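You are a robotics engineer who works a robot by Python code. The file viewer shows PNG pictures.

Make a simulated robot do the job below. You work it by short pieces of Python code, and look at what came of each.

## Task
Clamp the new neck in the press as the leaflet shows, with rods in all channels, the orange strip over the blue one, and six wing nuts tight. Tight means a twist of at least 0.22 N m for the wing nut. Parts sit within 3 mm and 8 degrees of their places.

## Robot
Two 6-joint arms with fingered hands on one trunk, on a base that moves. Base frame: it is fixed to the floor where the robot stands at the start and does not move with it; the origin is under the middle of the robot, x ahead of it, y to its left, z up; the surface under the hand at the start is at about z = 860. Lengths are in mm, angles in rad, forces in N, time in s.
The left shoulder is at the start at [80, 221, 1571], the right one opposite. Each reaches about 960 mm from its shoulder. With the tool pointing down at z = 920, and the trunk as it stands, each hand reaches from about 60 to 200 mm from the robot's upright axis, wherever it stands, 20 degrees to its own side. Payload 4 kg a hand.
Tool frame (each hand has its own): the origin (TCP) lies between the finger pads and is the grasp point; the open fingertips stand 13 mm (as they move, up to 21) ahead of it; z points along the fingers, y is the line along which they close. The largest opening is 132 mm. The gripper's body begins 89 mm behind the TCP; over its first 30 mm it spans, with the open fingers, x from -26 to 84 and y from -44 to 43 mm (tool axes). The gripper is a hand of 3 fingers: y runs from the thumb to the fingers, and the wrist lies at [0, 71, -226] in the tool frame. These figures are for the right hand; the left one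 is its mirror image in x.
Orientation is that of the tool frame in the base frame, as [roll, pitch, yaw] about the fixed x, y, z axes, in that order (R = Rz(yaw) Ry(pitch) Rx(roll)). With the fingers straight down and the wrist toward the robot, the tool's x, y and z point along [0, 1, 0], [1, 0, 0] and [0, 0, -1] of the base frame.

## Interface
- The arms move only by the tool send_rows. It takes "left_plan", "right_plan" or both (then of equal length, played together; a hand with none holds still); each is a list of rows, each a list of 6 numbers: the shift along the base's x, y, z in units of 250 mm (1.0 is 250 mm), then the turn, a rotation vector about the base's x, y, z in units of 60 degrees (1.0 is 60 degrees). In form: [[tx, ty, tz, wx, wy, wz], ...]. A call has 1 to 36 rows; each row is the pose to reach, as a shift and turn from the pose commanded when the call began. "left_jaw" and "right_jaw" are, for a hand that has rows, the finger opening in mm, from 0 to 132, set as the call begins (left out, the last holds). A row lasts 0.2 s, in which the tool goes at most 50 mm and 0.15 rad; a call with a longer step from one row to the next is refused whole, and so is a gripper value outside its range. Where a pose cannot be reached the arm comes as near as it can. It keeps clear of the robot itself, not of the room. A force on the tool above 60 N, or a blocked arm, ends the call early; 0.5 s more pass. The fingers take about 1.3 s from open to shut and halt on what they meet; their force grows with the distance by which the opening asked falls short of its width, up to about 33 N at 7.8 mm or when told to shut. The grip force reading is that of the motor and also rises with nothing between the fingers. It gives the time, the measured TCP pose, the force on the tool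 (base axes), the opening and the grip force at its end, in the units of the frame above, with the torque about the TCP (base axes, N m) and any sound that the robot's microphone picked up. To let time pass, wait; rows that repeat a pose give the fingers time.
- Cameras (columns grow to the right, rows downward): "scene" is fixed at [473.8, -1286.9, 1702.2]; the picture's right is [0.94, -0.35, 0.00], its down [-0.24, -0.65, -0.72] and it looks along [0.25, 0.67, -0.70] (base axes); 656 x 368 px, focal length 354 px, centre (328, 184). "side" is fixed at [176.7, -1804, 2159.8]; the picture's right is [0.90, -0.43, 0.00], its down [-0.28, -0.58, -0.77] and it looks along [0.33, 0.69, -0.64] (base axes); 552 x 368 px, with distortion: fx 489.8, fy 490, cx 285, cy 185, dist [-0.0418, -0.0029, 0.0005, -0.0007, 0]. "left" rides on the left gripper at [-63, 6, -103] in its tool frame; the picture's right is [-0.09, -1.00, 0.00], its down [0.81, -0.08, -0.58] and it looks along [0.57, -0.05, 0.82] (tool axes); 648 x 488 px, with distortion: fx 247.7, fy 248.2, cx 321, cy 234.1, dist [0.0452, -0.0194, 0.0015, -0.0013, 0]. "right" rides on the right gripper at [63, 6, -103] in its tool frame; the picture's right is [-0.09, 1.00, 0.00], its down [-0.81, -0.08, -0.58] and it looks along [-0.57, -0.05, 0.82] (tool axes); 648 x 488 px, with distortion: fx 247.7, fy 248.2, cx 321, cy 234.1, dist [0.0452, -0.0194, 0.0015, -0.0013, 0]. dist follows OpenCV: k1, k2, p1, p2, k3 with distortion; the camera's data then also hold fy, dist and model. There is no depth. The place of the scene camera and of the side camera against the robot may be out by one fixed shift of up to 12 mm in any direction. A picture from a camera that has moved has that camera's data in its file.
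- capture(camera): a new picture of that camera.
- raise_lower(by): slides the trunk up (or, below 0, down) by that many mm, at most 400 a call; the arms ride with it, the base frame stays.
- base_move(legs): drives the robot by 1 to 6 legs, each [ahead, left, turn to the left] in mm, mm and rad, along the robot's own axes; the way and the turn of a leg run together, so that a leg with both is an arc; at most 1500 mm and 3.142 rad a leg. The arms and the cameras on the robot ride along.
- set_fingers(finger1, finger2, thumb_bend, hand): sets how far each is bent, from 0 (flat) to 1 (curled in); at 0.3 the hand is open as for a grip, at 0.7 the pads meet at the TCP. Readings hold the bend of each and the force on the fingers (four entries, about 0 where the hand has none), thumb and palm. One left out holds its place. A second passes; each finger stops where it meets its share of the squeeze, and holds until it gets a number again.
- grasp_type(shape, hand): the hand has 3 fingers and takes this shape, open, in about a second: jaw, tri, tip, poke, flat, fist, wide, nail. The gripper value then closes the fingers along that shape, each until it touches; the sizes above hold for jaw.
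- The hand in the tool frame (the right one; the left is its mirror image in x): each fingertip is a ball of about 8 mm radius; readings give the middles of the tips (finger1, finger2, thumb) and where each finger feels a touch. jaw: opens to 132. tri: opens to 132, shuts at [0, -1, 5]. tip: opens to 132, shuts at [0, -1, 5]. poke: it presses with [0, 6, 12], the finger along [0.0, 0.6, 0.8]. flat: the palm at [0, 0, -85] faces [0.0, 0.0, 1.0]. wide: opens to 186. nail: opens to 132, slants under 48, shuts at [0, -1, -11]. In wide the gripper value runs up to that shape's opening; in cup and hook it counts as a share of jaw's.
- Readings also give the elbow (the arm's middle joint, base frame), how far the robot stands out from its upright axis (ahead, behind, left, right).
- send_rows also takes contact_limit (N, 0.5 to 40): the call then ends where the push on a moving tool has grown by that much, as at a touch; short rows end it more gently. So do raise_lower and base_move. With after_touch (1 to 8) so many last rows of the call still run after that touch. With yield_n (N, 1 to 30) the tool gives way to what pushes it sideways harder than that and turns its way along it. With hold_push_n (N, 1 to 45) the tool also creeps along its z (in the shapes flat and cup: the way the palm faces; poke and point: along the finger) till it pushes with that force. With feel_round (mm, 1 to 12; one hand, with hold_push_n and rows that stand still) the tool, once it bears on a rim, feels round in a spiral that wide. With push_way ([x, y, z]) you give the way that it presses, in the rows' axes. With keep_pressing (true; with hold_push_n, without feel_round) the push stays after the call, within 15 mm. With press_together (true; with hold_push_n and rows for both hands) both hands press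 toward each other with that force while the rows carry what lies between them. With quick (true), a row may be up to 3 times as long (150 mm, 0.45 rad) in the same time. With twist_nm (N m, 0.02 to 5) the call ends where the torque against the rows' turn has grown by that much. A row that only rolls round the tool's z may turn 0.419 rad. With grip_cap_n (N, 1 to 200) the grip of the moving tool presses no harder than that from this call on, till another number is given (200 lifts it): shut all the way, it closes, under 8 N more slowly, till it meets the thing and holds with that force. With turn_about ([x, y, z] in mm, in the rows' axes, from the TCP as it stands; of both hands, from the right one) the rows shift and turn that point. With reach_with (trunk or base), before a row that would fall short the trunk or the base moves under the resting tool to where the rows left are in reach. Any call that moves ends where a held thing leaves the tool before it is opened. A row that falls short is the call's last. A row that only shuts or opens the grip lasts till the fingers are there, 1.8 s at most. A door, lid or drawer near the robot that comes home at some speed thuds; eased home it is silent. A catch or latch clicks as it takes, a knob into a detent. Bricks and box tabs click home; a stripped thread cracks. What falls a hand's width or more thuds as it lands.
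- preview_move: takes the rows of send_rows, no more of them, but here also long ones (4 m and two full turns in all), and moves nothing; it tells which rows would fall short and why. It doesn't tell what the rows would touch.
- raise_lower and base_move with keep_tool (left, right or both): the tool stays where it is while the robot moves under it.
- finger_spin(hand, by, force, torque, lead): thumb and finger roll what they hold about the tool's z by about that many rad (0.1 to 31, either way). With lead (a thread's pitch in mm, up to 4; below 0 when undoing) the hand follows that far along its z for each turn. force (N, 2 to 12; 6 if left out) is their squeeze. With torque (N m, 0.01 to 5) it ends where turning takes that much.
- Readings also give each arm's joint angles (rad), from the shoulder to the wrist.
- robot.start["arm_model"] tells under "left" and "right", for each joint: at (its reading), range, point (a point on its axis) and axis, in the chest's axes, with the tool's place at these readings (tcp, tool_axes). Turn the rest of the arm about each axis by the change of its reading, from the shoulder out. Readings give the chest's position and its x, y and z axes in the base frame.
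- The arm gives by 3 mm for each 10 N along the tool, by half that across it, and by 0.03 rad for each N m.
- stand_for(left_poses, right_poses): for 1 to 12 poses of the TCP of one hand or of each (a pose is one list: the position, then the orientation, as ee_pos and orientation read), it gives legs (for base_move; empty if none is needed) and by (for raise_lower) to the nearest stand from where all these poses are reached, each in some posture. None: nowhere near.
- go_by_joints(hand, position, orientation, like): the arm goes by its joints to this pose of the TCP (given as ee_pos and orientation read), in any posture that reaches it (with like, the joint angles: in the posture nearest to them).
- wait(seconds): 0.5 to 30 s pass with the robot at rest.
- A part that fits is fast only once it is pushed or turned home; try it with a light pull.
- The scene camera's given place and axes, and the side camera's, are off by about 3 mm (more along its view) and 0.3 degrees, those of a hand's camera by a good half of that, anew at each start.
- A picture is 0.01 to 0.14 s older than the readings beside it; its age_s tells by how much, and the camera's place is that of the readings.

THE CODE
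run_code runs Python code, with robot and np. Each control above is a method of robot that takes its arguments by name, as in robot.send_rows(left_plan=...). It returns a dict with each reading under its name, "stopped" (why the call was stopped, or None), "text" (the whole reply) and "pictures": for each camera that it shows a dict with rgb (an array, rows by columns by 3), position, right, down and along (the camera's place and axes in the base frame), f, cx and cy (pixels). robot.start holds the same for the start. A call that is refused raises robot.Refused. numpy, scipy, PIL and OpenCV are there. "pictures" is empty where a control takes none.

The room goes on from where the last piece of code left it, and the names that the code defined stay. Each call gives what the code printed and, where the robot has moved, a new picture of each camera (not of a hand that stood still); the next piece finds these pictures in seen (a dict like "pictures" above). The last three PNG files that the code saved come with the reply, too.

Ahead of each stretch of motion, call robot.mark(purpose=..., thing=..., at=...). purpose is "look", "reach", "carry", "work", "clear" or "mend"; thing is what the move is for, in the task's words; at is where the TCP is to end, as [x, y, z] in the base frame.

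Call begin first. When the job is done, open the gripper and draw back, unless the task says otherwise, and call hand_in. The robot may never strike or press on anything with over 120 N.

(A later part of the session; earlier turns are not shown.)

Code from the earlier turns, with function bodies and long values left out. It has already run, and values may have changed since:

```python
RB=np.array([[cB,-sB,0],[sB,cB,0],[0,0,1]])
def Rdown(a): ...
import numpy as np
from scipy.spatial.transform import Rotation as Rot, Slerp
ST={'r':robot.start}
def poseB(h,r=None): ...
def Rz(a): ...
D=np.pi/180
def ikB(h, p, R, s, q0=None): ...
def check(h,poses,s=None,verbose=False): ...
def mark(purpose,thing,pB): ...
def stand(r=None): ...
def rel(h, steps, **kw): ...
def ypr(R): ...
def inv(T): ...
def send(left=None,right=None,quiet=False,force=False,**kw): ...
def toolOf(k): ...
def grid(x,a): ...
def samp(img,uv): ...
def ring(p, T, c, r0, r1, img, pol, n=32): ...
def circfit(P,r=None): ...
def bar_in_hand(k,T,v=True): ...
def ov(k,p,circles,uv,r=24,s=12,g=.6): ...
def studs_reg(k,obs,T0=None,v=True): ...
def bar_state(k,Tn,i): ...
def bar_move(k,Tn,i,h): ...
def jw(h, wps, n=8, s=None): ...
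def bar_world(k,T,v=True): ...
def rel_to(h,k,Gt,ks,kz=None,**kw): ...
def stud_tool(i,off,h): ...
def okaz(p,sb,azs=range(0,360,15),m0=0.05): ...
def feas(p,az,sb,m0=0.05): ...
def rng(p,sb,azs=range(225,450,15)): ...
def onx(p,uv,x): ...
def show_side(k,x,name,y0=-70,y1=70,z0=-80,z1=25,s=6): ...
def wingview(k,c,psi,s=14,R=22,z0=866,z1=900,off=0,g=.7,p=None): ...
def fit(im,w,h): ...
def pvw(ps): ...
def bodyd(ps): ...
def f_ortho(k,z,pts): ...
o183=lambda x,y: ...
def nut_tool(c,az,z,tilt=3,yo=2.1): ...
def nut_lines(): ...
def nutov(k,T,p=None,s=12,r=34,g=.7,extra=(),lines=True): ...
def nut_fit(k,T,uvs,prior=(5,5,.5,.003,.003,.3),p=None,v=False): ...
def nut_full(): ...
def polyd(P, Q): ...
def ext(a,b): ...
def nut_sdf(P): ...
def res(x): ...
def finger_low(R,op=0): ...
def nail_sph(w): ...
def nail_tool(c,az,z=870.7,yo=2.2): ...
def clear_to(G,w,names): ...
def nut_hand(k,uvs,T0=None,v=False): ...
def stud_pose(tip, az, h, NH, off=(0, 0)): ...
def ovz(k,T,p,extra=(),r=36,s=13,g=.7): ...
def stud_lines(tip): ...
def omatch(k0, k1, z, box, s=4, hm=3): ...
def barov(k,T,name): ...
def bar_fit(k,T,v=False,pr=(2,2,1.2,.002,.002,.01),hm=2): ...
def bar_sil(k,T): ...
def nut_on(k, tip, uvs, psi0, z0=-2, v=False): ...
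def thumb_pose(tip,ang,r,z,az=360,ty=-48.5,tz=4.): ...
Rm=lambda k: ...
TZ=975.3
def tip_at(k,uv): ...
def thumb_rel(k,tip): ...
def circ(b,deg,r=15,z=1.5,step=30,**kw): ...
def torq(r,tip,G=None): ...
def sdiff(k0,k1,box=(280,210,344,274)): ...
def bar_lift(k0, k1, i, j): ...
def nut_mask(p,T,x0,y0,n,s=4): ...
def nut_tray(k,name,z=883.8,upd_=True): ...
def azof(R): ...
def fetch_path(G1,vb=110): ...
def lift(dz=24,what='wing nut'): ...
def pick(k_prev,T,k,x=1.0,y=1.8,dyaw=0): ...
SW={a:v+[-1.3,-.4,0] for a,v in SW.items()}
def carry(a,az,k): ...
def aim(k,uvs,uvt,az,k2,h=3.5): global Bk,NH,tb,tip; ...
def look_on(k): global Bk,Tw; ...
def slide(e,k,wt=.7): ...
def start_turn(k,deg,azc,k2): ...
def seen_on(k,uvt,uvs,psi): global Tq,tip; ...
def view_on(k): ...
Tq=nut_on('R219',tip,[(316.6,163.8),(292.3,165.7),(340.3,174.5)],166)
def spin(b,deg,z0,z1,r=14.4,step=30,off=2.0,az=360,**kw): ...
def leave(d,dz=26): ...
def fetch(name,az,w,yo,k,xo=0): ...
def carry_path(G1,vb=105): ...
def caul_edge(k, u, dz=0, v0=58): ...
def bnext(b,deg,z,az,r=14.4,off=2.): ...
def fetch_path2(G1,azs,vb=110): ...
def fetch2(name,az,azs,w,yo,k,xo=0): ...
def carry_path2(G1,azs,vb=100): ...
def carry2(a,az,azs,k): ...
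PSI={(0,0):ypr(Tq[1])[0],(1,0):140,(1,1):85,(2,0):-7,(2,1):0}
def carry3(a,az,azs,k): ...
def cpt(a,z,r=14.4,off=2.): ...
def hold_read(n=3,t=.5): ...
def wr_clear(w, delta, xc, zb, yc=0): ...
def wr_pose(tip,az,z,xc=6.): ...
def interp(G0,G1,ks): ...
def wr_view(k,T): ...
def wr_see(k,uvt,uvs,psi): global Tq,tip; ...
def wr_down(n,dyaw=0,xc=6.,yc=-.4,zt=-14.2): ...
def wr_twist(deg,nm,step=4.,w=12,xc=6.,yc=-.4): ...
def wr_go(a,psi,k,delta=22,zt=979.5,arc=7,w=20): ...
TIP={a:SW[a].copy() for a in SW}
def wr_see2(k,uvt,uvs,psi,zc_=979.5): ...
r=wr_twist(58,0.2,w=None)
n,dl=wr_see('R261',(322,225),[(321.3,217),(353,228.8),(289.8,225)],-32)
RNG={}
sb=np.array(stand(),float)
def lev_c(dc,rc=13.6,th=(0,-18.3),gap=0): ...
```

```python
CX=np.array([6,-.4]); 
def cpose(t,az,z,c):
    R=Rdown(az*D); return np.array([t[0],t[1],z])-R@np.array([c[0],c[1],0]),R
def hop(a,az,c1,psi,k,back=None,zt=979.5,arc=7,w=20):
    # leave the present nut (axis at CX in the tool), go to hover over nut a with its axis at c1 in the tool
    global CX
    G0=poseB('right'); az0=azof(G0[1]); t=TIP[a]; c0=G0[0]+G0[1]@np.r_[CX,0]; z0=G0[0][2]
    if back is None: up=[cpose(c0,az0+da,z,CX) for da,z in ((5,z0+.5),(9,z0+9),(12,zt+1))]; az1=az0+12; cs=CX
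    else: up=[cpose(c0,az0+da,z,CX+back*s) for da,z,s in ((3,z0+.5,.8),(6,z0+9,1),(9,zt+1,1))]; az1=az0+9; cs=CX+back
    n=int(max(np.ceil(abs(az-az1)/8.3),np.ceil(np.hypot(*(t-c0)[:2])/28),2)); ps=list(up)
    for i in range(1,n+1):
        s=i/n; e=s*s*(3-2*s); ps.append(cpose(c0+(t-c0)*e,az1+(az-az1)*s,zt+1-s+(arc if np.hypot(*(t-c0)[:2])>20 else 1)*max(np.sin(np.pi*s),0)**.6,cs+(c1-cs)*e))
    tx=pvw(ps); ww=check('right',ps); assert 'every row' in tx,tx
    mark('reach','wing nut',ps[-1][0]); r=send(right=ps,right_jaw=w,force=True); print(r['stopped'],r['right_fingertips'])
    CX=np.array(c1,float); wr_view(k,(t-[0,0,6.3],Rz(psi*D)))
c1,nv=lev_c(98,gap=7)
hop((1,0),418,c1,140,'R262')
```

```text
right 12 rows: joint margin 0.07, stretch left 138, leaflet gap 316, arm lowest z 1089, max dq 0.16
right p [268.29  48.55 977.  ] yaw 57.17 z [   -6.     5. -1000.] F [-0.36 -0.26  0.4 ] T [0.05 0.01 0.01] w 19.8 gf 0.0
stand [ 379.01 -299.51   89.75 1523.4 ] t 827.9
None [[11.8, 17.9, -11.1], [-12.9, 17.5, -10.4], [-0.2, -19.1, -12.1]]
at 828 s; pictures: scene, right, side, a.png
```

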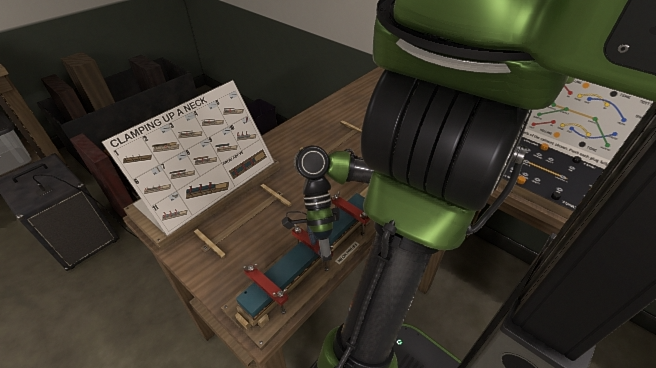

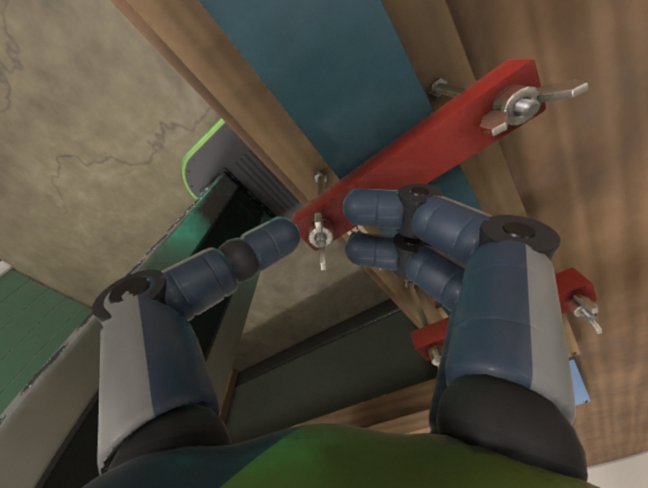

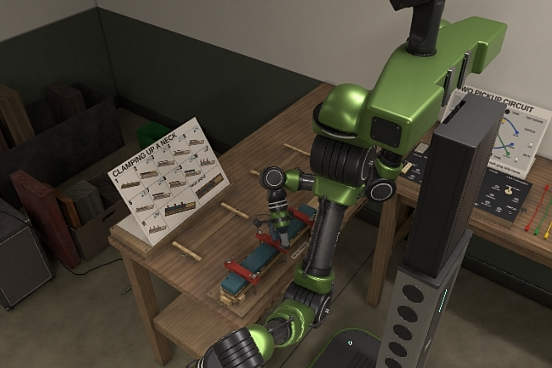

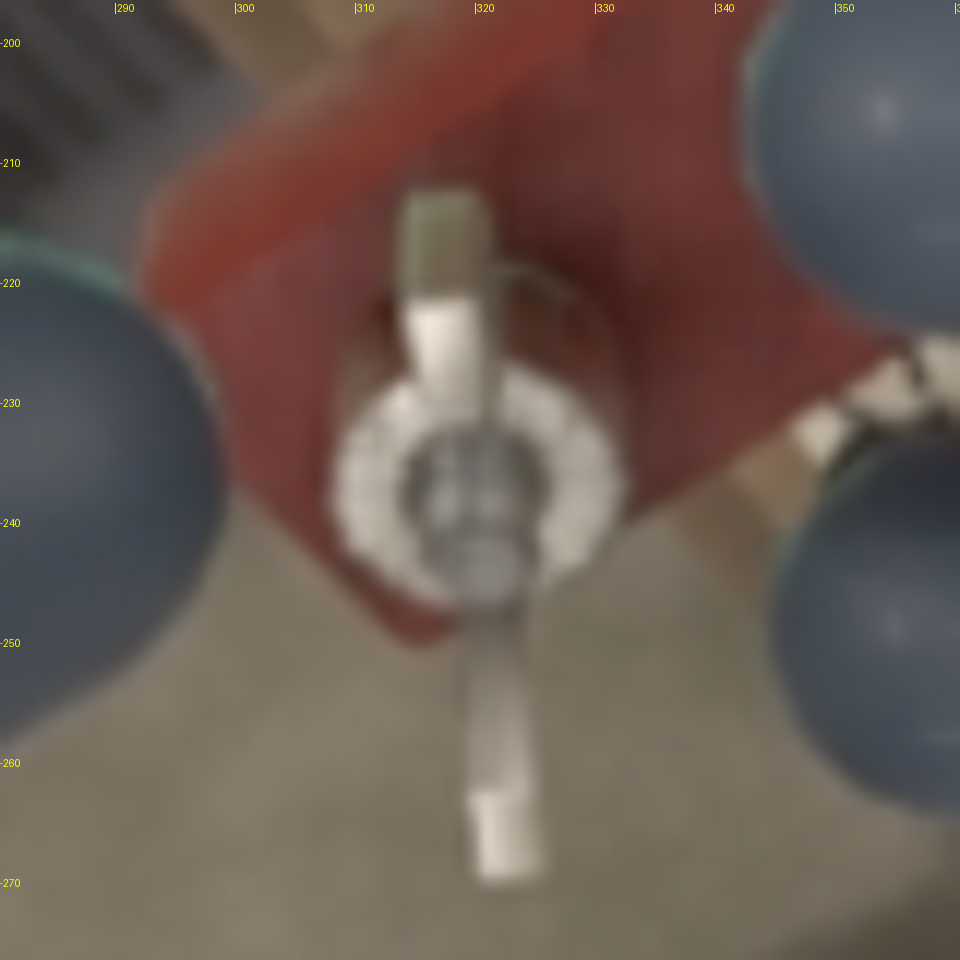

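```python
n,dl=wr_see2('R262',(320.5,243.8),[(320.1,236.9),(317.4,225.7),(322.4,266.0)],143)
print(bar_fit('R262',((SW[(1,0)]+SW[(1,1)])/2+[0,0,-16],Rz(np.pi/2)),pr=(3,3,3,.002,.002,.01))[0])
```

```text
R262 boss top - tip -6.05  gap over bar -0.05  psi 147.1  off [-0.21 -0.1 ] res [ 0.1  0.8  0.2  0.6  0.1 -1.2 -0.9 -0.4]
tip [282.73  36.66 975.3 ] in tool [-15.94  -2.07   1.84] delta 89.9 tool [270.49  47.05 977.26] [268.29  48.55 977.  ]
use [-16.53  -2.13   2.62]
R262 [283.53  89.62 958.89] [89.45 -0.03  0.01]
[283.53  89.62 958.89]
at 828 s; pictures: none, as the robot has not moved
```

```python
def lev(n,dl,az1,dl1,F1=8,rc=(14.5,12),limit=20,zb=-1.6,step=6.,kk=4.,pause=None,g0=3.):
    # n: stud tip in the tool frame; dl: wing angle against the hand; stroke to az1 and dl1
    global CX
    r0=ST['r']; th=np.array(r0['right_fingertips'][2]); th=np.array([0,(th[1]-18.5)/2 if abs(th[1]+18.5)<2 else th[1],(th[2]-12.4)/2 if abs(th[1]+18.5)<2 else th[2]])
    R0=poseB('right')[1]; az0=azof(R0); h=n[2]-(th[2]+zb); c0=n[:2]
    def st(az,c,z): return np.r_[(Rdown(az0*D)@np.r_[c0,0]-Rdown(az*D)@np.r_[c,0])[:2],-z,0,0,(az-az0)*D]
    c1=lev_c(dl,rc[0],th[:2],g0)[0]
    rows=[st(az0,c0+(c1-c0)*s,h*k) for s,k in ((.6,.2),(.9,.5),(1,.8),(1,1))]
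    mark('reach','wing nut',poseB('right')[0]+rows[-1][:3]); r=rel('right',rows,contact_limit=5); assert not r['stopped']
    c0=c1; m=int(np.ceil((az0-az1+(dl1-dl)*.6)/step)); rows=[st(az0-1,lev_c(dl,rc[0],th[:2],.3)[0],0)]; cs=[]
    for i in range(1,m+1):
        s=i/m; c=lev_c(dl+(dl1-dl)*s,rc[0]+(rc[1]-rc[0])*s,th[:2],-(.8+(F1/kk-.8)*s))[0]; rows.append(st(az0-1+(az1-az0+1)*s,c,0))
    rows+=[rows[-1]]*2
    mark('work','wing nut',poseB('right')[0]+rows[-1][:3]); r=rel('right',rows,contact_limit=limit); CX=c
    return r
def lev_read(r,k,uvt=None):
    G=toolOf(k); R=poseB('right')[1]; c=np.r_[CX,0]
    if uvt is not None: t=tip_at(k,uvt); c=inv(G)[0]+inv(G)[1]@t; print('tip in tool',c)
    F1=RB.T@np.array(r['right_force']); F=RB.T@np.array(r['right_mean force']) if 'right_mean force' in r else F1; d=-(R@c)/1000
    print('F',F,'in tool',R.T@F,'axis torque %.3f'%(r['right_torque'][2]+d[0]*F[1]-d[1]*F[0]),r['right_finger forces'],r['right_fingertips'][2],r.get('right_touch'))
    t=r.get('right_touch')
    if t and t[2] is not None:
        e=R@(np.array(t[2])-c)/1000; print(' by touch %.3f r %.1f'%(e[0]*F[1]-e[1]*F[0],np.hypot(*e[:2])*1000))
    print([l for l in r['text'].split('\n') if not l.startswith(('left_','right_','chest','trunk','robot x','stands','clock'))])
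r=lev(np.array([-16.2,-2.1,2.2]),90,331,142,F1=10)
wr_view('R263',Tq); lev_read(r,'R263')
```

```text
right p [273.35  52.09 962.  ] yaw 57.05 z [   -3.     4. -1000.] F [ 0.75 -0.51 -0.1 ] T [ 0.02 -0.02  0.01] w 19.8 gf 0.0
stand [ 379.28 -299.65   89.75 1523.4 ] t 829.2
right p [304.55  42.57 961.9 ] yaw -28.72 z [   12.     0. -1000.] F [-12.82   9.11  -2.3 ] T [-0.1  -0.19 -0.09] w 20.1 gf 0.0
stand [ 378.14 -297.11   89.75 1524.5 ] t 833.9
  meanF [-13.6    8.62  -2.56]
F [-13.6    8.62  -2.56] in tool [  1.01 -16.1    2.4 ] axis torque 0.141 [0.0, 0.0, 0.0, 0.1, 14.9, 0.0] [-0.9, -19.7, -10.8] [None, None, [-2.0, -15.3, -11.1]]
 by touch 0.182 r 13.8
["right joints allow a turn about the tool's z of: [0.0, -1.571]"]
at 834 s; pictures: scene, right, side, a.png
```

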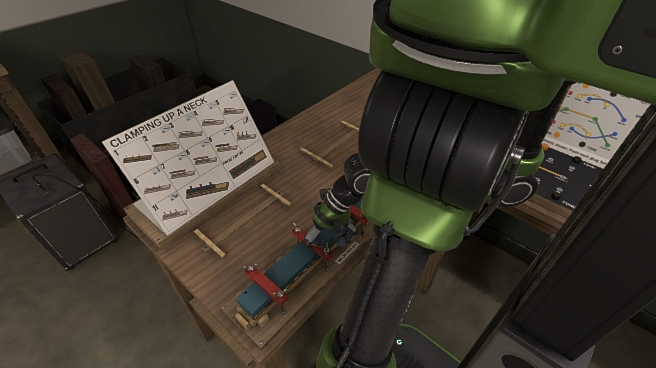

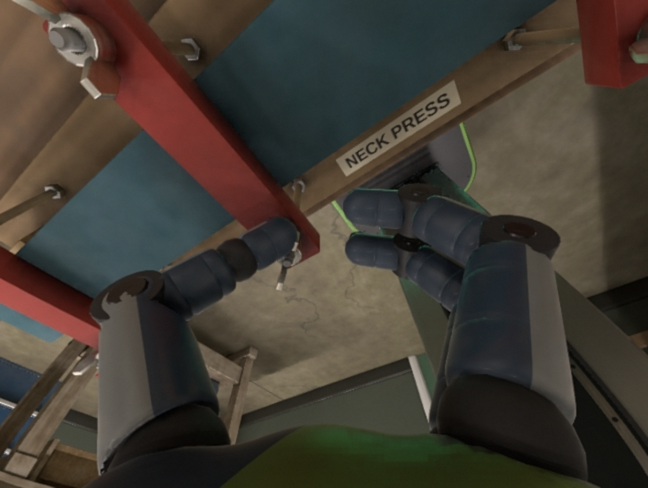

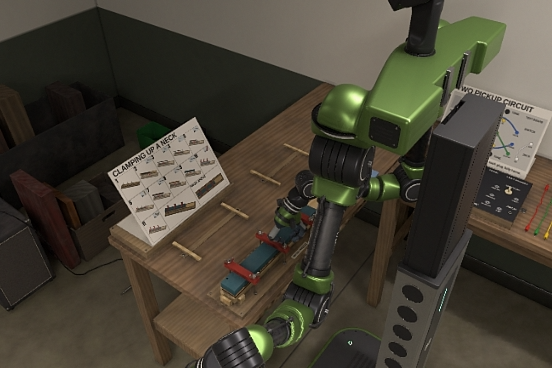

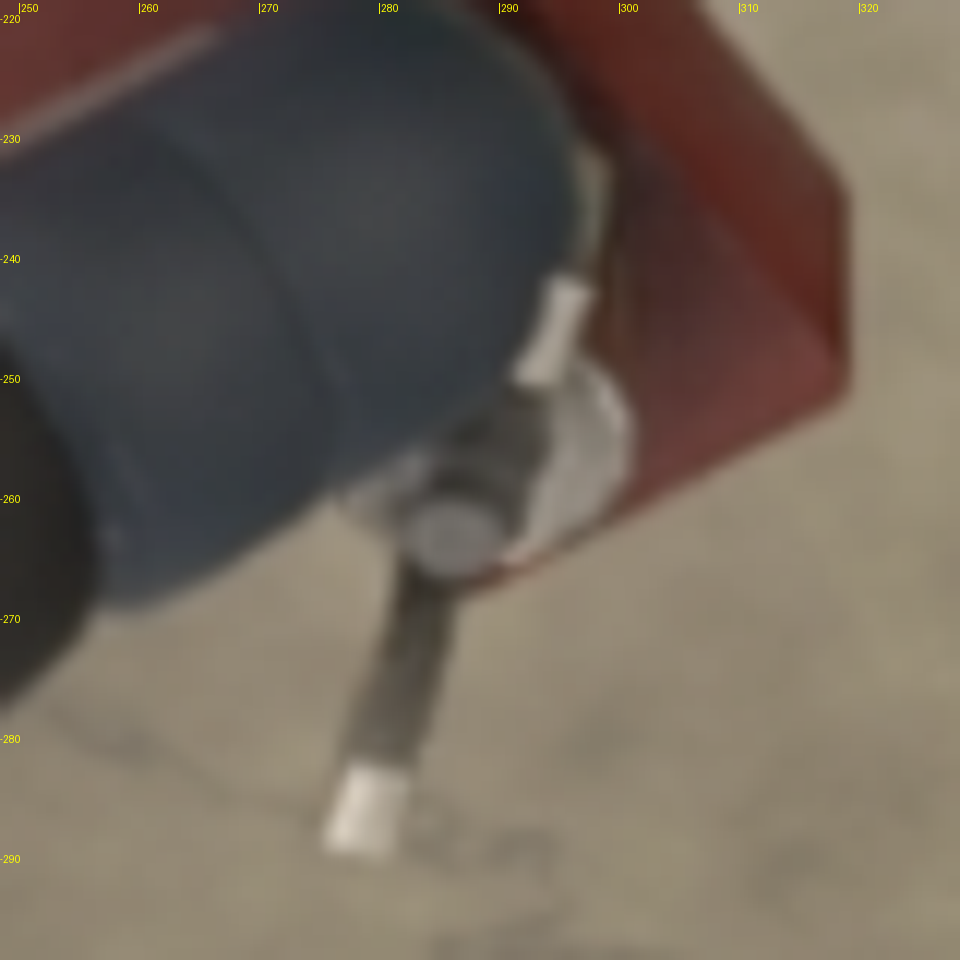

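```python
n,dl=wr_see('R263',(286,263.3),[None,(294.2,246),(279,285.7)],40); print(CX)
lev_read(r,'R263',(286,263.3))
```

```text
R263 boss top - tip -6.17  gap over bar -0.17  psi 35.5  off [ 0.31 -0.13] res [-0.6  1.2 -0.1 -1.2  1.2 -0.5]
tip [281.3   37.43 975.3 ] in tool [-15.38 -19.12 -12.56] delta -64.3 tool [305.65  41.72 963.12] [304.55  42.57 961.9 ]
[-12.83 -24.01]
tip in tool [-15.38 -19.12 -12.56]
F [-13.6    8.62  -2.56] in tool [  1.01 -16.1    2.4 ] axis torque 0.178 [0.0, 0.0, 0.0, 0.1, 14.9, 0.0] [-0.9, -19.7, -10.8] [None, None, [-2.0, -15.3, -11.1]]
 by touch 0.219 r 13.9
["right joints allow a turn about the tool's z of: [0.0, -1.571]"]
at 834 s; pictures: none, as the robot has not moved
```

```python
PSI[(1,0)]=35.5
CMD=dict(a=(1,0),az=331.,c=CX.copy(),z=-14.)   # commanded hand against the present stud tip: tip at (c,z) in the tool
def wpose(t,az,c,z):
    R=Rdown(az*D); return np.array(t,float)-R@np.array([c[0],c[1],z]),R
def run_poses(ps,**kw):
    G=wpose(SW[CMD['a']],CMD['az'],CMD['c'],CMD['z'])
    return rel('right',[np.r_[p-G[0],Rot.from_matrix(R@G[1].T).as_rotvec()] for p,R in ps],**kw)
def hop2(a,az,c1,psi,k,c_free=None,zt=4.,arc=7,w=20):
    t0=SW[CMD['a']]; t=SW[a]; az0,c0,z0=CMD['az'],CMD['c'],CMD['z']; sg=1
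    if c_free is None: up=[wpose(t0,az0+da,c0,z) for da,z in ((7,z0+.3),(11,z0+9),(14,zt+1))]; az1=az0+14; cs=c0
    else: up=[wpose(t0,az0+da,c0+(c_free-c0)*s,z) for da,z,s in ((2,z0+.2,.85),(5,z0+9,1),(9,zt+1,1))]; az1=az0+9; cs=c_free
    L=np.hypot(*(t-t0)[:2]); n=int(max(np.ceil(abs(az-az1)/8.3),np.ceil(L/28),2)); ps=list(up)
    for i in range(1,n+1):
        s=i/n; e=s*s*(3-2*s); ps.append(wpose(t0+(t-t0)*e,az1+(az-az1)*s,cs+(c1-cs)*e,zt+1-s+(arc if L>20 else 1)*max(np.sin(np.pi*s),0)**.6))
    tx=pvw(ps); ww=check('right',ps); assert 'every row' in tx,tx
    mark('reach','wing nut',ps[-1][0]); r=run_poses(ps,**({} if w is None else dict(right_jaw=w))); print(r['stopped'],r['right_fingertips'])
    CMD.update(a=a,az=az,c=np.array(c1,float),z=zt); wr_view(k,(t-[0,0,6.3],Rz(psi*D)))
def see(k,uvt,uvs,psi):
    # set the commanded state from an unloaded picture
    n,dl=wr_see(k,uvt,uvs,psi); h=(toolOf(k)[0][2]+poseB('right')[0][2]+TZ+CMD['z'])/3-TZ
    c=np.array([63,6,-103.]); n2=c+(n-c)*(h-c[2])/(n[2]-c[2]); print('expected',CMD['c'],CMD['z'],'use',n2,'az',CMD['az'],azof(poseB('right')[1]))
    CMD.update(c=n2[:2],z=n2[2],az=(CMD['az']+azof(poseB('right')[1]))/2); PSI[CMD['a']]=ypr(Tq[1])[0]; CMD['bt']=Tq[0][2]-TZ
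    return (CMD['az']-PSI[CMD['a']]+30)%180-30
hop2((1,1),395,lev_c(130,gap=8)[0],85,'R264',c_free=lev_c(116,gap=3)[0],w=None)
```

```text
right 10 rows: joint margin 0.20, stretch left 126, leaflet gap 222, arm lowest z 1078, max dq 0.16
right p [281.54 168.9  980.3 ] yaw 34.99 z [    8.     6. -1000.] F [-0.24 -0.44  0.2 ] T [0.01 0.03 0.  ] w 20.0 gf 0.1
stand [ 379.32 -298.08   89.75 1523.5 ] t 836.5
None [[11.8, 17.9, -11.1], [-12.9, 17.5, -10.4], [0.3, -19.3, -11.9]]
at 836 s; pictures: scene, right, side, a.png
```

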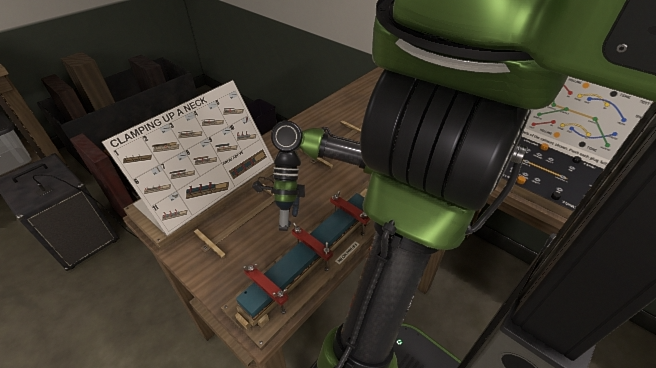

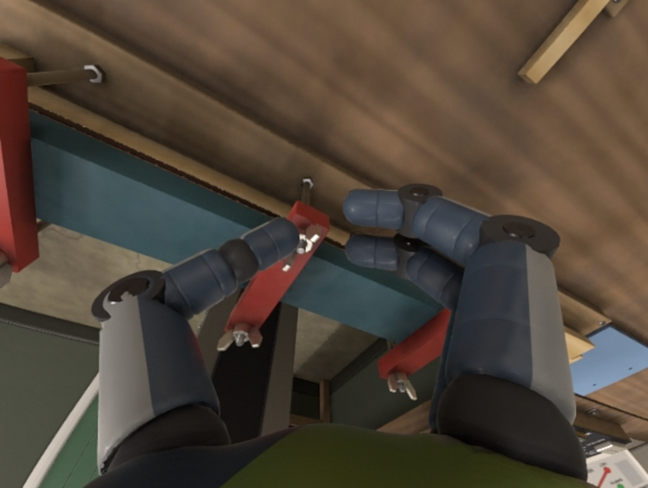

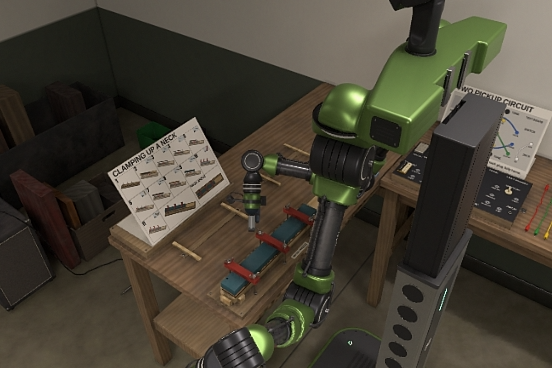

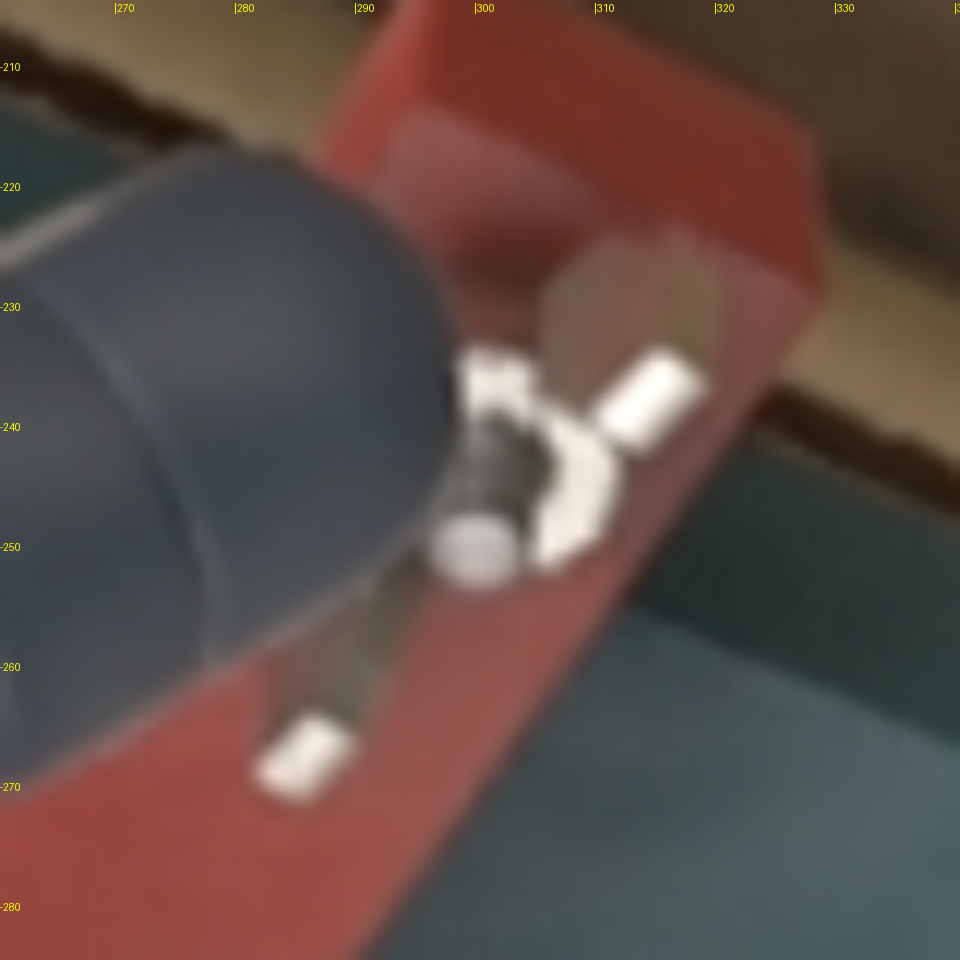

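```python
def thumb_now():
    th=np.array(ST['r']['right_fingertips'][2],float)
    return np.array([0,(th[1]-18.7)/2,(th[2]-12.2)/2]) if abs(th[1]+18.7)<2 else th*[0,1,1]
def lev_down(dl,rc=14.,g0=3.,zb=4.5):
    th=thumb_now(); t=SW[CMD['a']]; c0,z0=CMD['c'],CMD['z']; c1=lev_c(dl,rc,th[:2],g0)[0]; z1=th[2]+CMD['bt']+zb
    ps=[wpose(t,CMD['az'],c0+(c1-c0)*s,z0+(z1-z0)*k) for s,k in ((.6,.2),(.9,.5),(1,.8),(1,1))]
    mark('reach','wing nut',ps[-1][0]); r=run_poses(ps,contact_limit=5); assert not r['stopped']
    CMD.update(c=c1,z=z1,th=th,dl=dl,rc=rc,gap=g0)
def lev_turn(deg,F1,ddl=0,drc=0,limit=26,step=6.,kk=3.2,F0=None,k=None):
    t=SW[CMD['a']]; az0,dl,rc,g,th=[CMD[x] for x in ('az','dl','rc','gap','th')]; ps=[]; g1=-F1/kk
    if g>0: g=-(F0 or F1*.6)/kk; ps.append(wpose(t,az0,lev_c(dl,rc,th[:2],min(0,g*.4))[0],CMD['z']))
    m=int(np.ceil((deg+ddl*.6)/step))
    for i in range(1,m+1):
        s=i/m; c=lev_c(dl+ddl*s,rc+drc*s,th[:2],g+(g1-g)*s)[0]; ps.append(wpose(t,az0-deg*s,c,CMD['z']))
    ps+=[ps[-1]]*2; mark('work','wing nut',ps[-1][0]); r=run_poses(ps,contact_limit=limit)
    CMD.update(az=az0-deg,dl=dl+ddl,rc=rc+drc,gap=g1,c=c)
    R=poseB('right')[1]; F=RB.T@np.array(r.get('right_mean force',r['right_force'])); Ft=R.T@F; ca=np.r_[c-Ft[:2]/kk*.8,0]
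    d=-(R@ca)/1000; tt=r.get('right_touch')
    print('F in tool',Ft,'|F| %.1f'%np.hypot(*Ft[:2]),'axis torque %.3f'%(r['right_torque'][2]+d[0]*F[1]-d[1]*F[0]),r['right_finger forces'],r['right_fingertips'][2],tt)
    if tt and tt[2] is not None:
        e=R@(np.array(tt[2])-ca)/1000; print(' by touch %.3f r %.1f'%(e[0]*F[1]-e[1]*F[0],np.hypot(*e[:2])*1000))
    print([l for l in r['text'].split('\n') if not l.startswith(('left_','right_','chest','trunk','robot x','stands','clock'))])
    if k: wr_view(k,Tq)
    return r
dl=see('R264',(300,250.3),[(300.75,243.9),(314.3,237.7),(285.75,267.5)],85); print(dl)
lev_down(dl)
r=lev_turn(30,15,k='R265')
```

```text
R264 boss top - tip -6.10  gap over bar -0.10  psi 80.9  off [-0.09  0.05] res [-0.8 -1.  -0.1  1.4  1.  -0.4 -0.4  0.2]
tip [281.38 140.95 975.3 ] in tool [-21.55 -14.25   4.65] delta -45.8 tool [280.61 166.75 980.08] [281.54 168.9  980.3 ]
expected [-21.6  -13.71] 4.0 use [-21.51 -14.24   4.59] az 395 394.99432285895597
134.05452598040347
right p [286.86 168.89 960.8 ] yaw 34.94 z [    9.     5. -1000.] F [-0.48  0.37  0.3 ] T [ 0.01  0.02 -0.03] w 20.0 gf 0.1
stand [ 379.63 -298.14   89.75 1523.5 ] t 837.9
right p [304.1  161.05 962.5 ] yaw 4.91 z [    9.     5. -1000.] F [-6.54  4.74 -0.8 ] T [-0.04 -0.07 -0.11] w 19.5 gf 0.0
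stand [ 379.01 -296.11   89.75 1524.  ] t 839.9
  meanF [-5.79  5.89 -0.27]
F in tool [ 6.36 -5.26  0.24] |F| 8.3 axis torque 0.121 [0.0, 0.1, 0.1, 0.0, 8.5, 0.1] [-0.5, -20.5, -11.3] [None, None, [-3.9, -15.4, -10.8]]
 by touch 0.112 r 13.9
["right joints allow a turn about the tool's z of: [0.873, -0.873]"]
at 840 s; pictures: scene, right, side, a.png
```

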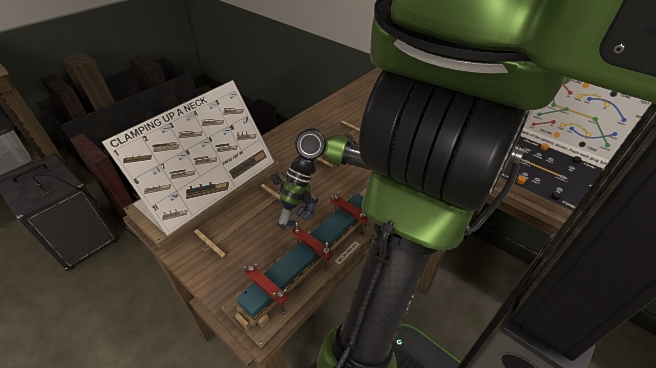

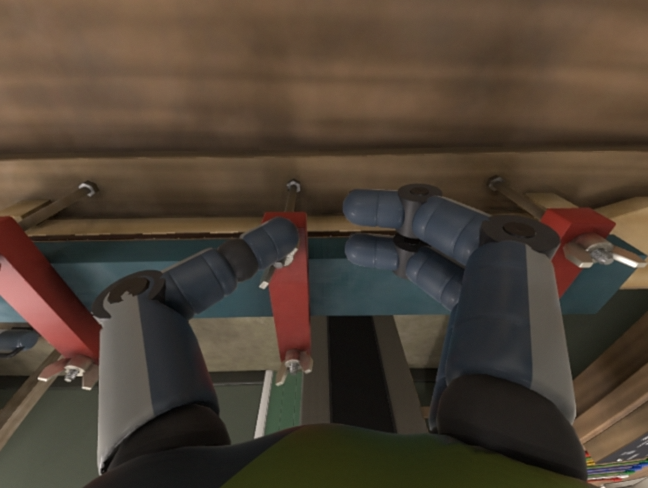

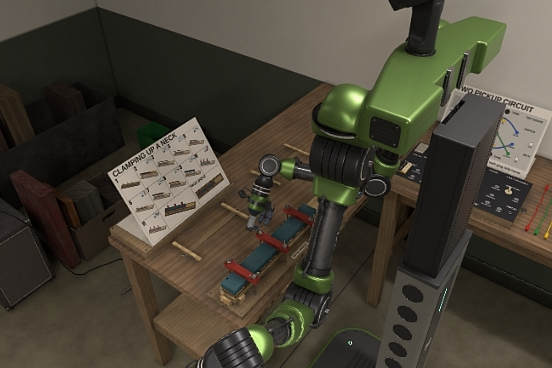

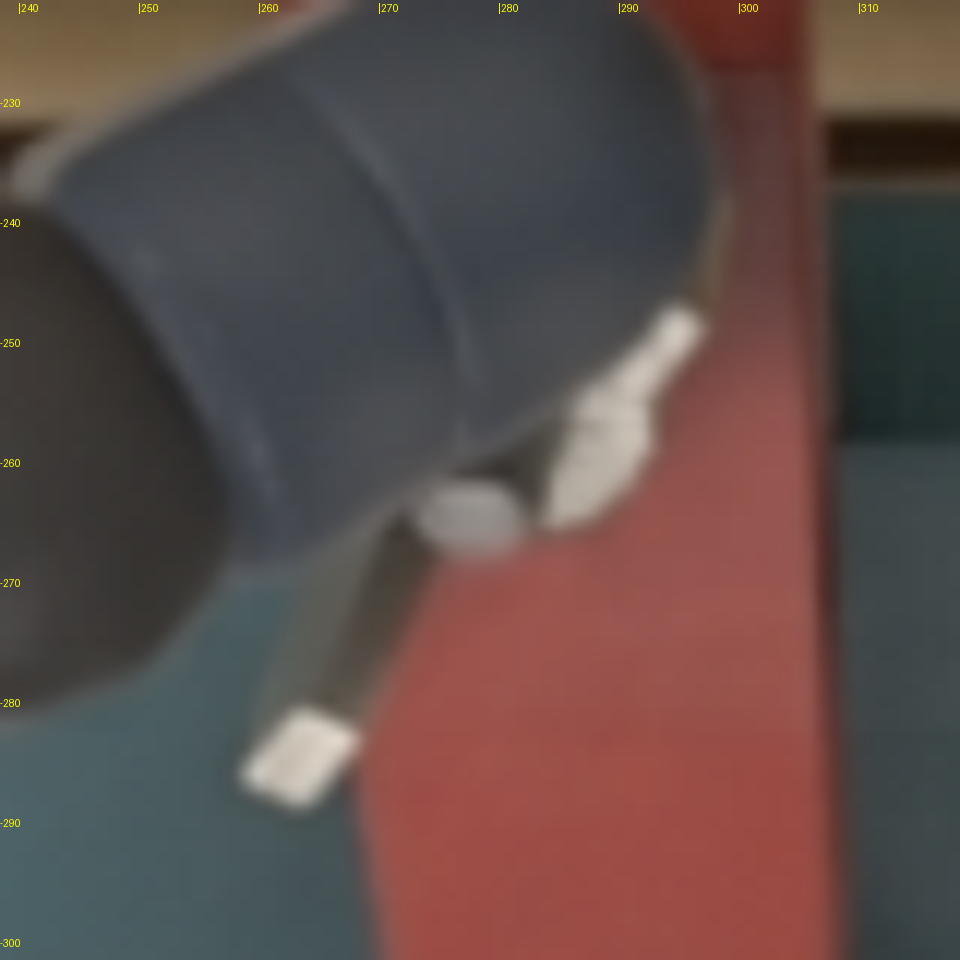

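```python
r=lev_turn(44,22,ddl=8,drc=-.8,k='R266')
```

```text
right p [310.3  138.47 962.5 ] yaw -39.38 z [   13.    -1. -1000.] F [-0.36 11.64 -0.7 ] T [-0.17 -0.04 -0.14] w 19.6 gf 0.0
stand [ 380.77 -295.79   89.75 1524.2 ] t 842.4
  meanF [-0.41 12.53 -0.99]
F in tool [ 9.42 -8.27  0.98] |F| 12.5 axis torque 0.206 [0.0, 0.1, 0.0, 0.0, 11.8, 0.1] [-0.7, -18.7, -12.4] [None, None, [-5.2, -15.2, -11.5]]
 by touch 0.158 r 12.7
["right joints allow a turn about the tool's z of: [0.0, -1.745]"]
at 843 s; pictures: scene, right, side, a.png
```

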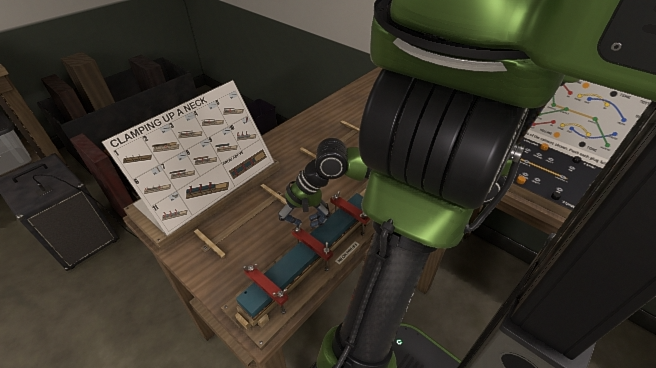

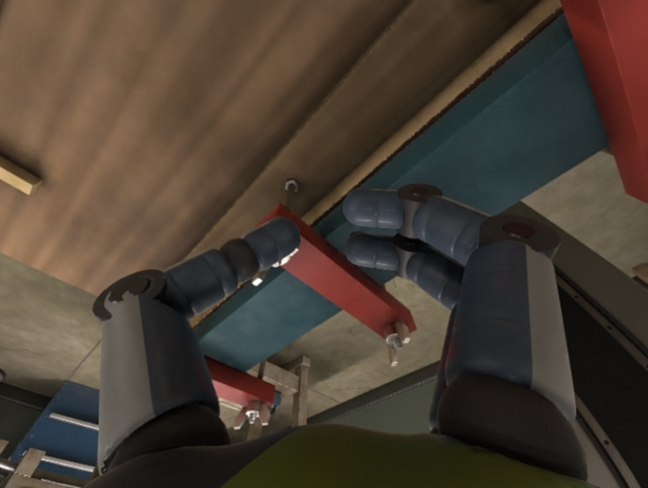

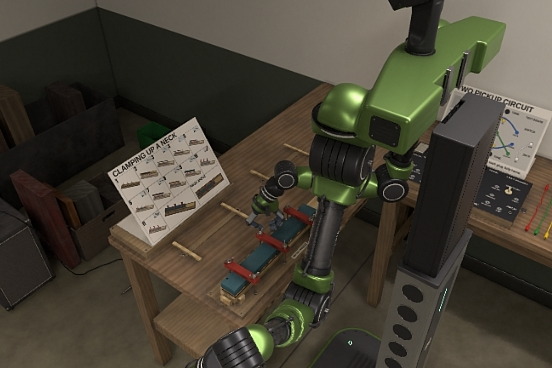

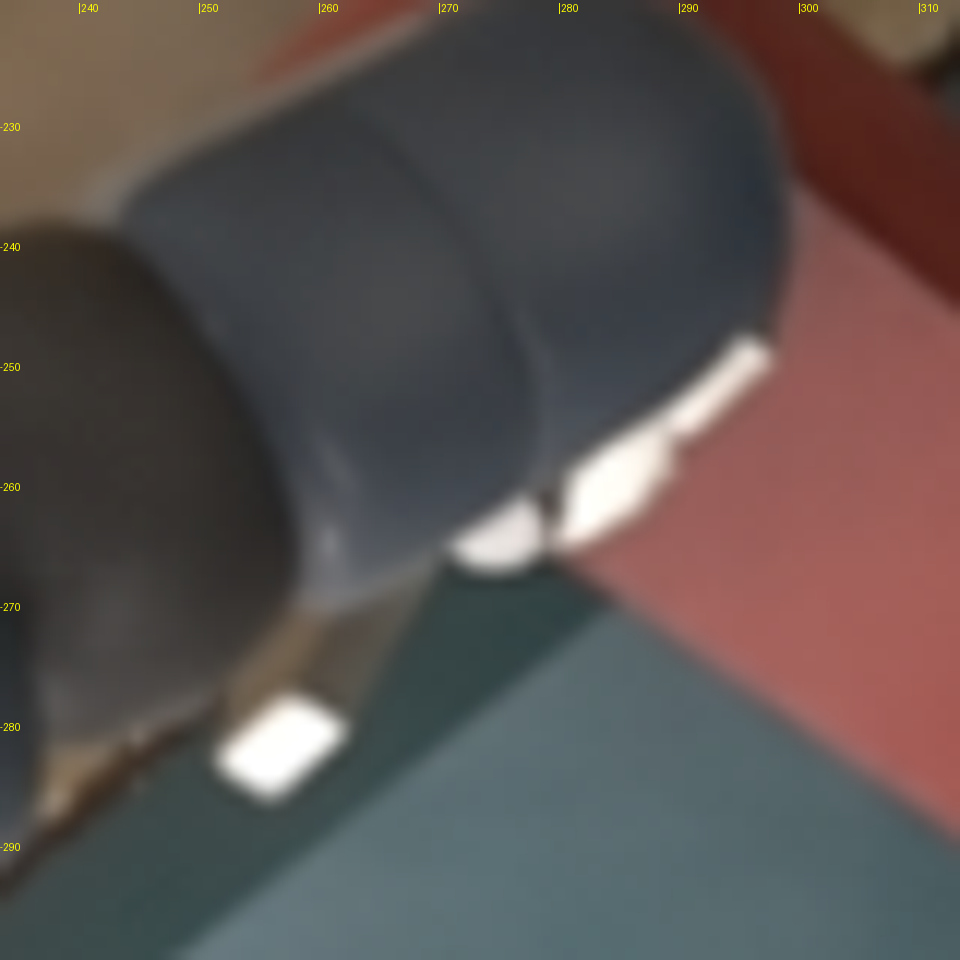

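```python
n,dl=wr_see('R266',(274.4,263.9),[None,(292.7,251),(256.75,281.6)],0); PSI[(1,1)]=ypr(Tq[1])[0]
hop2((2,1),382,np.array([6,-.4]),0,'R267',c_free=lev_c(dl%180,CMD['rc'],CMD['th'][:2],3)[0],w=None)
```

```text
R266 boss top - tip -6.62  gap over bar -0.62  psi 0.1  off [ 0.17 -0.02] res [-0.8  1.1  0.6 -1.   0.7 -0.1]
tip [282.09 141.39 975.3 ] in tool [-13.54 -24.25 -14.47] delta -39.6 tool [309.57 136.4  961.13] [310.3  138.47 962.5 ]
right 10 rows: joint margin 0.14, stretch left 201, leaflet gap 249, arm lowest z 1081, max dq 0.17
right p [444.65 138.72 979.6 ] yaw 21.99 z [    3.     1. -1000.] F [-0.32 -0.17 -0.5 ] T [-0.   -0.07 -0.04] w 19.5 gf 0.1
stand [ 380.77 -298.97   89.75 1524.2 ] t 845.6
None [[11.8, 17.9, -11.1], [-12.9, 17.5, -10.4], [-0.7, -18.7, -12.4]]
at 846 s; pictures: scene, right, side, a.png
```

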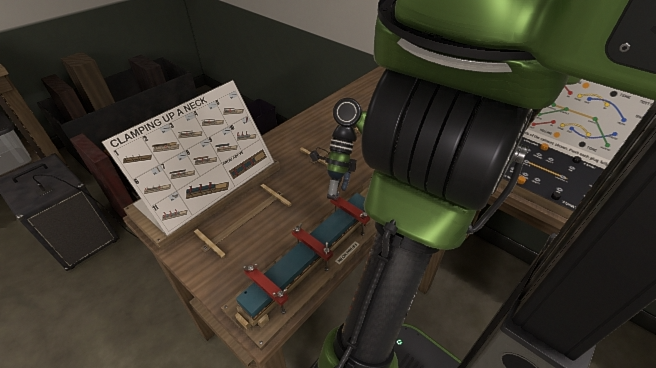

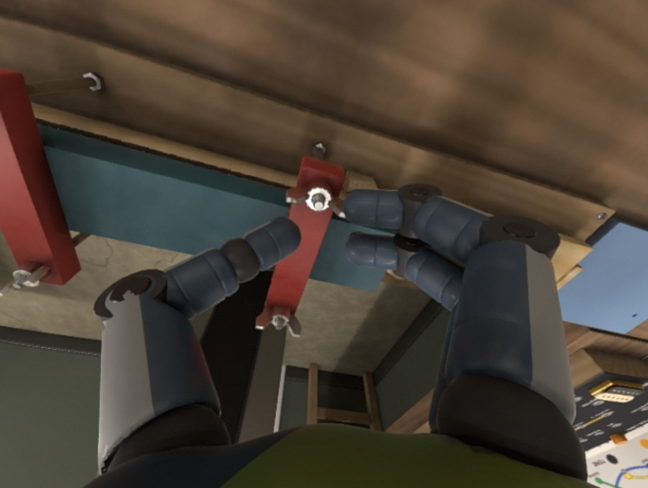

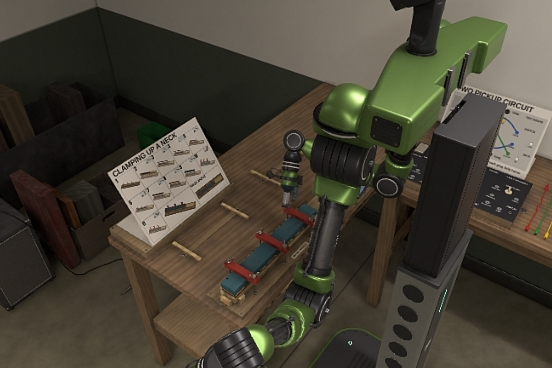

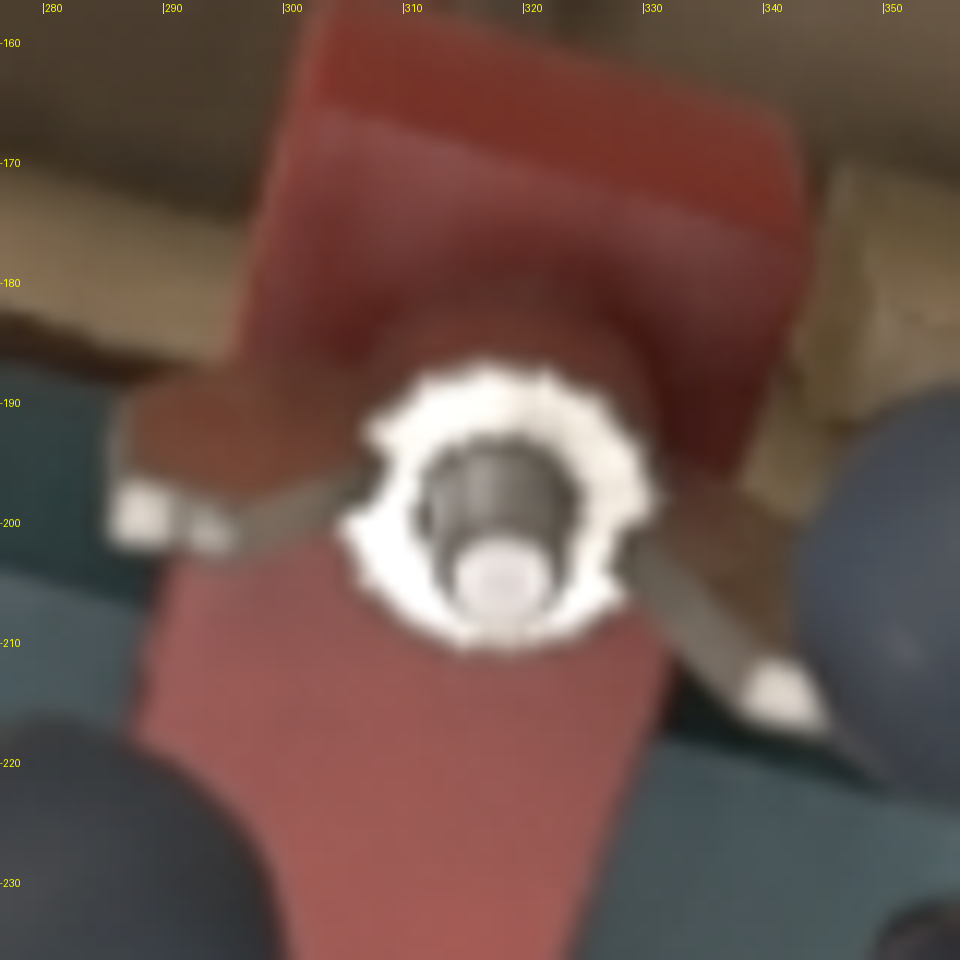

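```python
def cpl_down(dl,zb=4.5,hi=460):
    t=SW[CMD['a']]; c0,z0,az0=CMD['c'],CMD['z'],CMD['az']; c1=np.array([6.3,-.3]); z1=-11.9+CMD['bt']+zb; az1=min(hi,az0+np.clip(21-dl,-8,8))
    ps=[wpose(t,az0+(az1-az0)*s,c0+(c1-c0)*s,z0+(z1-z0)*k) for s,k in ((.9,.18),(1,.45),(1,.78),(1,1))]
    mark('reach','wing nut',ps[-1][0]); r=run_poses(ps,contact_limit=5); assert not r['stopped']
    CMD.update(c=c1,z=z1,az=az1)
def cpl_turn(deg,nm,w=14,step=5.,k=None,hold=2):
    R=Rdown(CMD['az']*D); c=np.r_[CMD['c'],0]; n=int(np.ceil(deg/step)); a0=azof(poseB('right')[1])
    mark('work','wing nut',wpose(SW[CMD['a']],CMD['az']-deg,CMD['c'],CMD['z'])[0]); kw={} if w is None else dict(right_jaw=w)
    r=rel('right',[[0,0,0,0,0,-deg*min(i,n)/n*D] for i in range(1,n+1+hold)],turn_about=[float(x) for x in RB@R@c],twist_nm=nm,**kw)
    R=poseB('right')[1]; CMD['az']=CMD['az']-deg if not r['stopped'] else azof(R)
    F=RB.T@np.array(r.get('right_mean force',r['right_force'])); d=-(R@c)/1000
    print('turned %.1f  axis torque %.3f'%(a0-azof(R),r['right_torque'][2]+d[0]*F[1]-d[1]*F[0]),r['right_finger forces'],r['right_fingertips'],r.get('right_touch'))
    print([l for l in r['text'].split('\n') if not l.startswith(('left_','right_','chest','trunk','robot x','stands','clock'))])
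    if k: wr_view(k,Tq)
    return r
dl=see('R267',(318.2,204.5),[(317.75,198.4),None,(290.7,199.9)],0); print(dl)
cpl_down(dl)
r=cpl_turn(CMD['az']-303,0.28,k='R268')
```

```text
R267 boss top - tip -6.49  gap over bar -0.49  psi 0.6  off [-0.31  0.01] res [-0.2 -0.   0.9  0.2 -1.3  0. ]
tip [442.14 140.42 975.3 ] in tool [ 6.25 -1.07  5.05] delta 21.5 tool [445.47 135.01 980.34] [444.65 138.72 979.6 ]
expected [ 6.  -0.4] 4.0 use [ 6.57 -1.03  4.45] az 382 381.9881809094863
21.42956862166716
right p [443.17 138.49 961.4 ] yaw 21.59 z [    2.     6. -1000.] F [-0.38 -0.71 -0.1 ] T [-0.01  0.    0.02] w 19.5 gf 0.0
stand [ 380.78 -298.75   89.75 1524.2 ] t 846.9
right p [436.58 139.74 961.3 ] yaw -56.85 z [    5.    -6. -1000.] F [2.69 0.15 1.  ] T [-0.01  0.    0.1 ] w 15.0 gf 0.1
stand [ 380.95 -298.84   89.75 1524.6 ] t 851.5
  meanF [1.97 0.32 1.16]
turned 78.4  axis torque 0.106 [4.5, 0.1, 0.1, 0.0, 2.0, 0.0] [[12.5, 14.9, -10.4], [-11.4, 13.6, -11.1], [-0.3, -15.9, -12.0]] [[6.7, 13.9, -10.7], None, [6.6, -14.4, -12.6]]
["right joints allow a turn about the tool's z of: [0.0, -1.571]"]
at 852 s; pictures: scene, right, side, a.png
```

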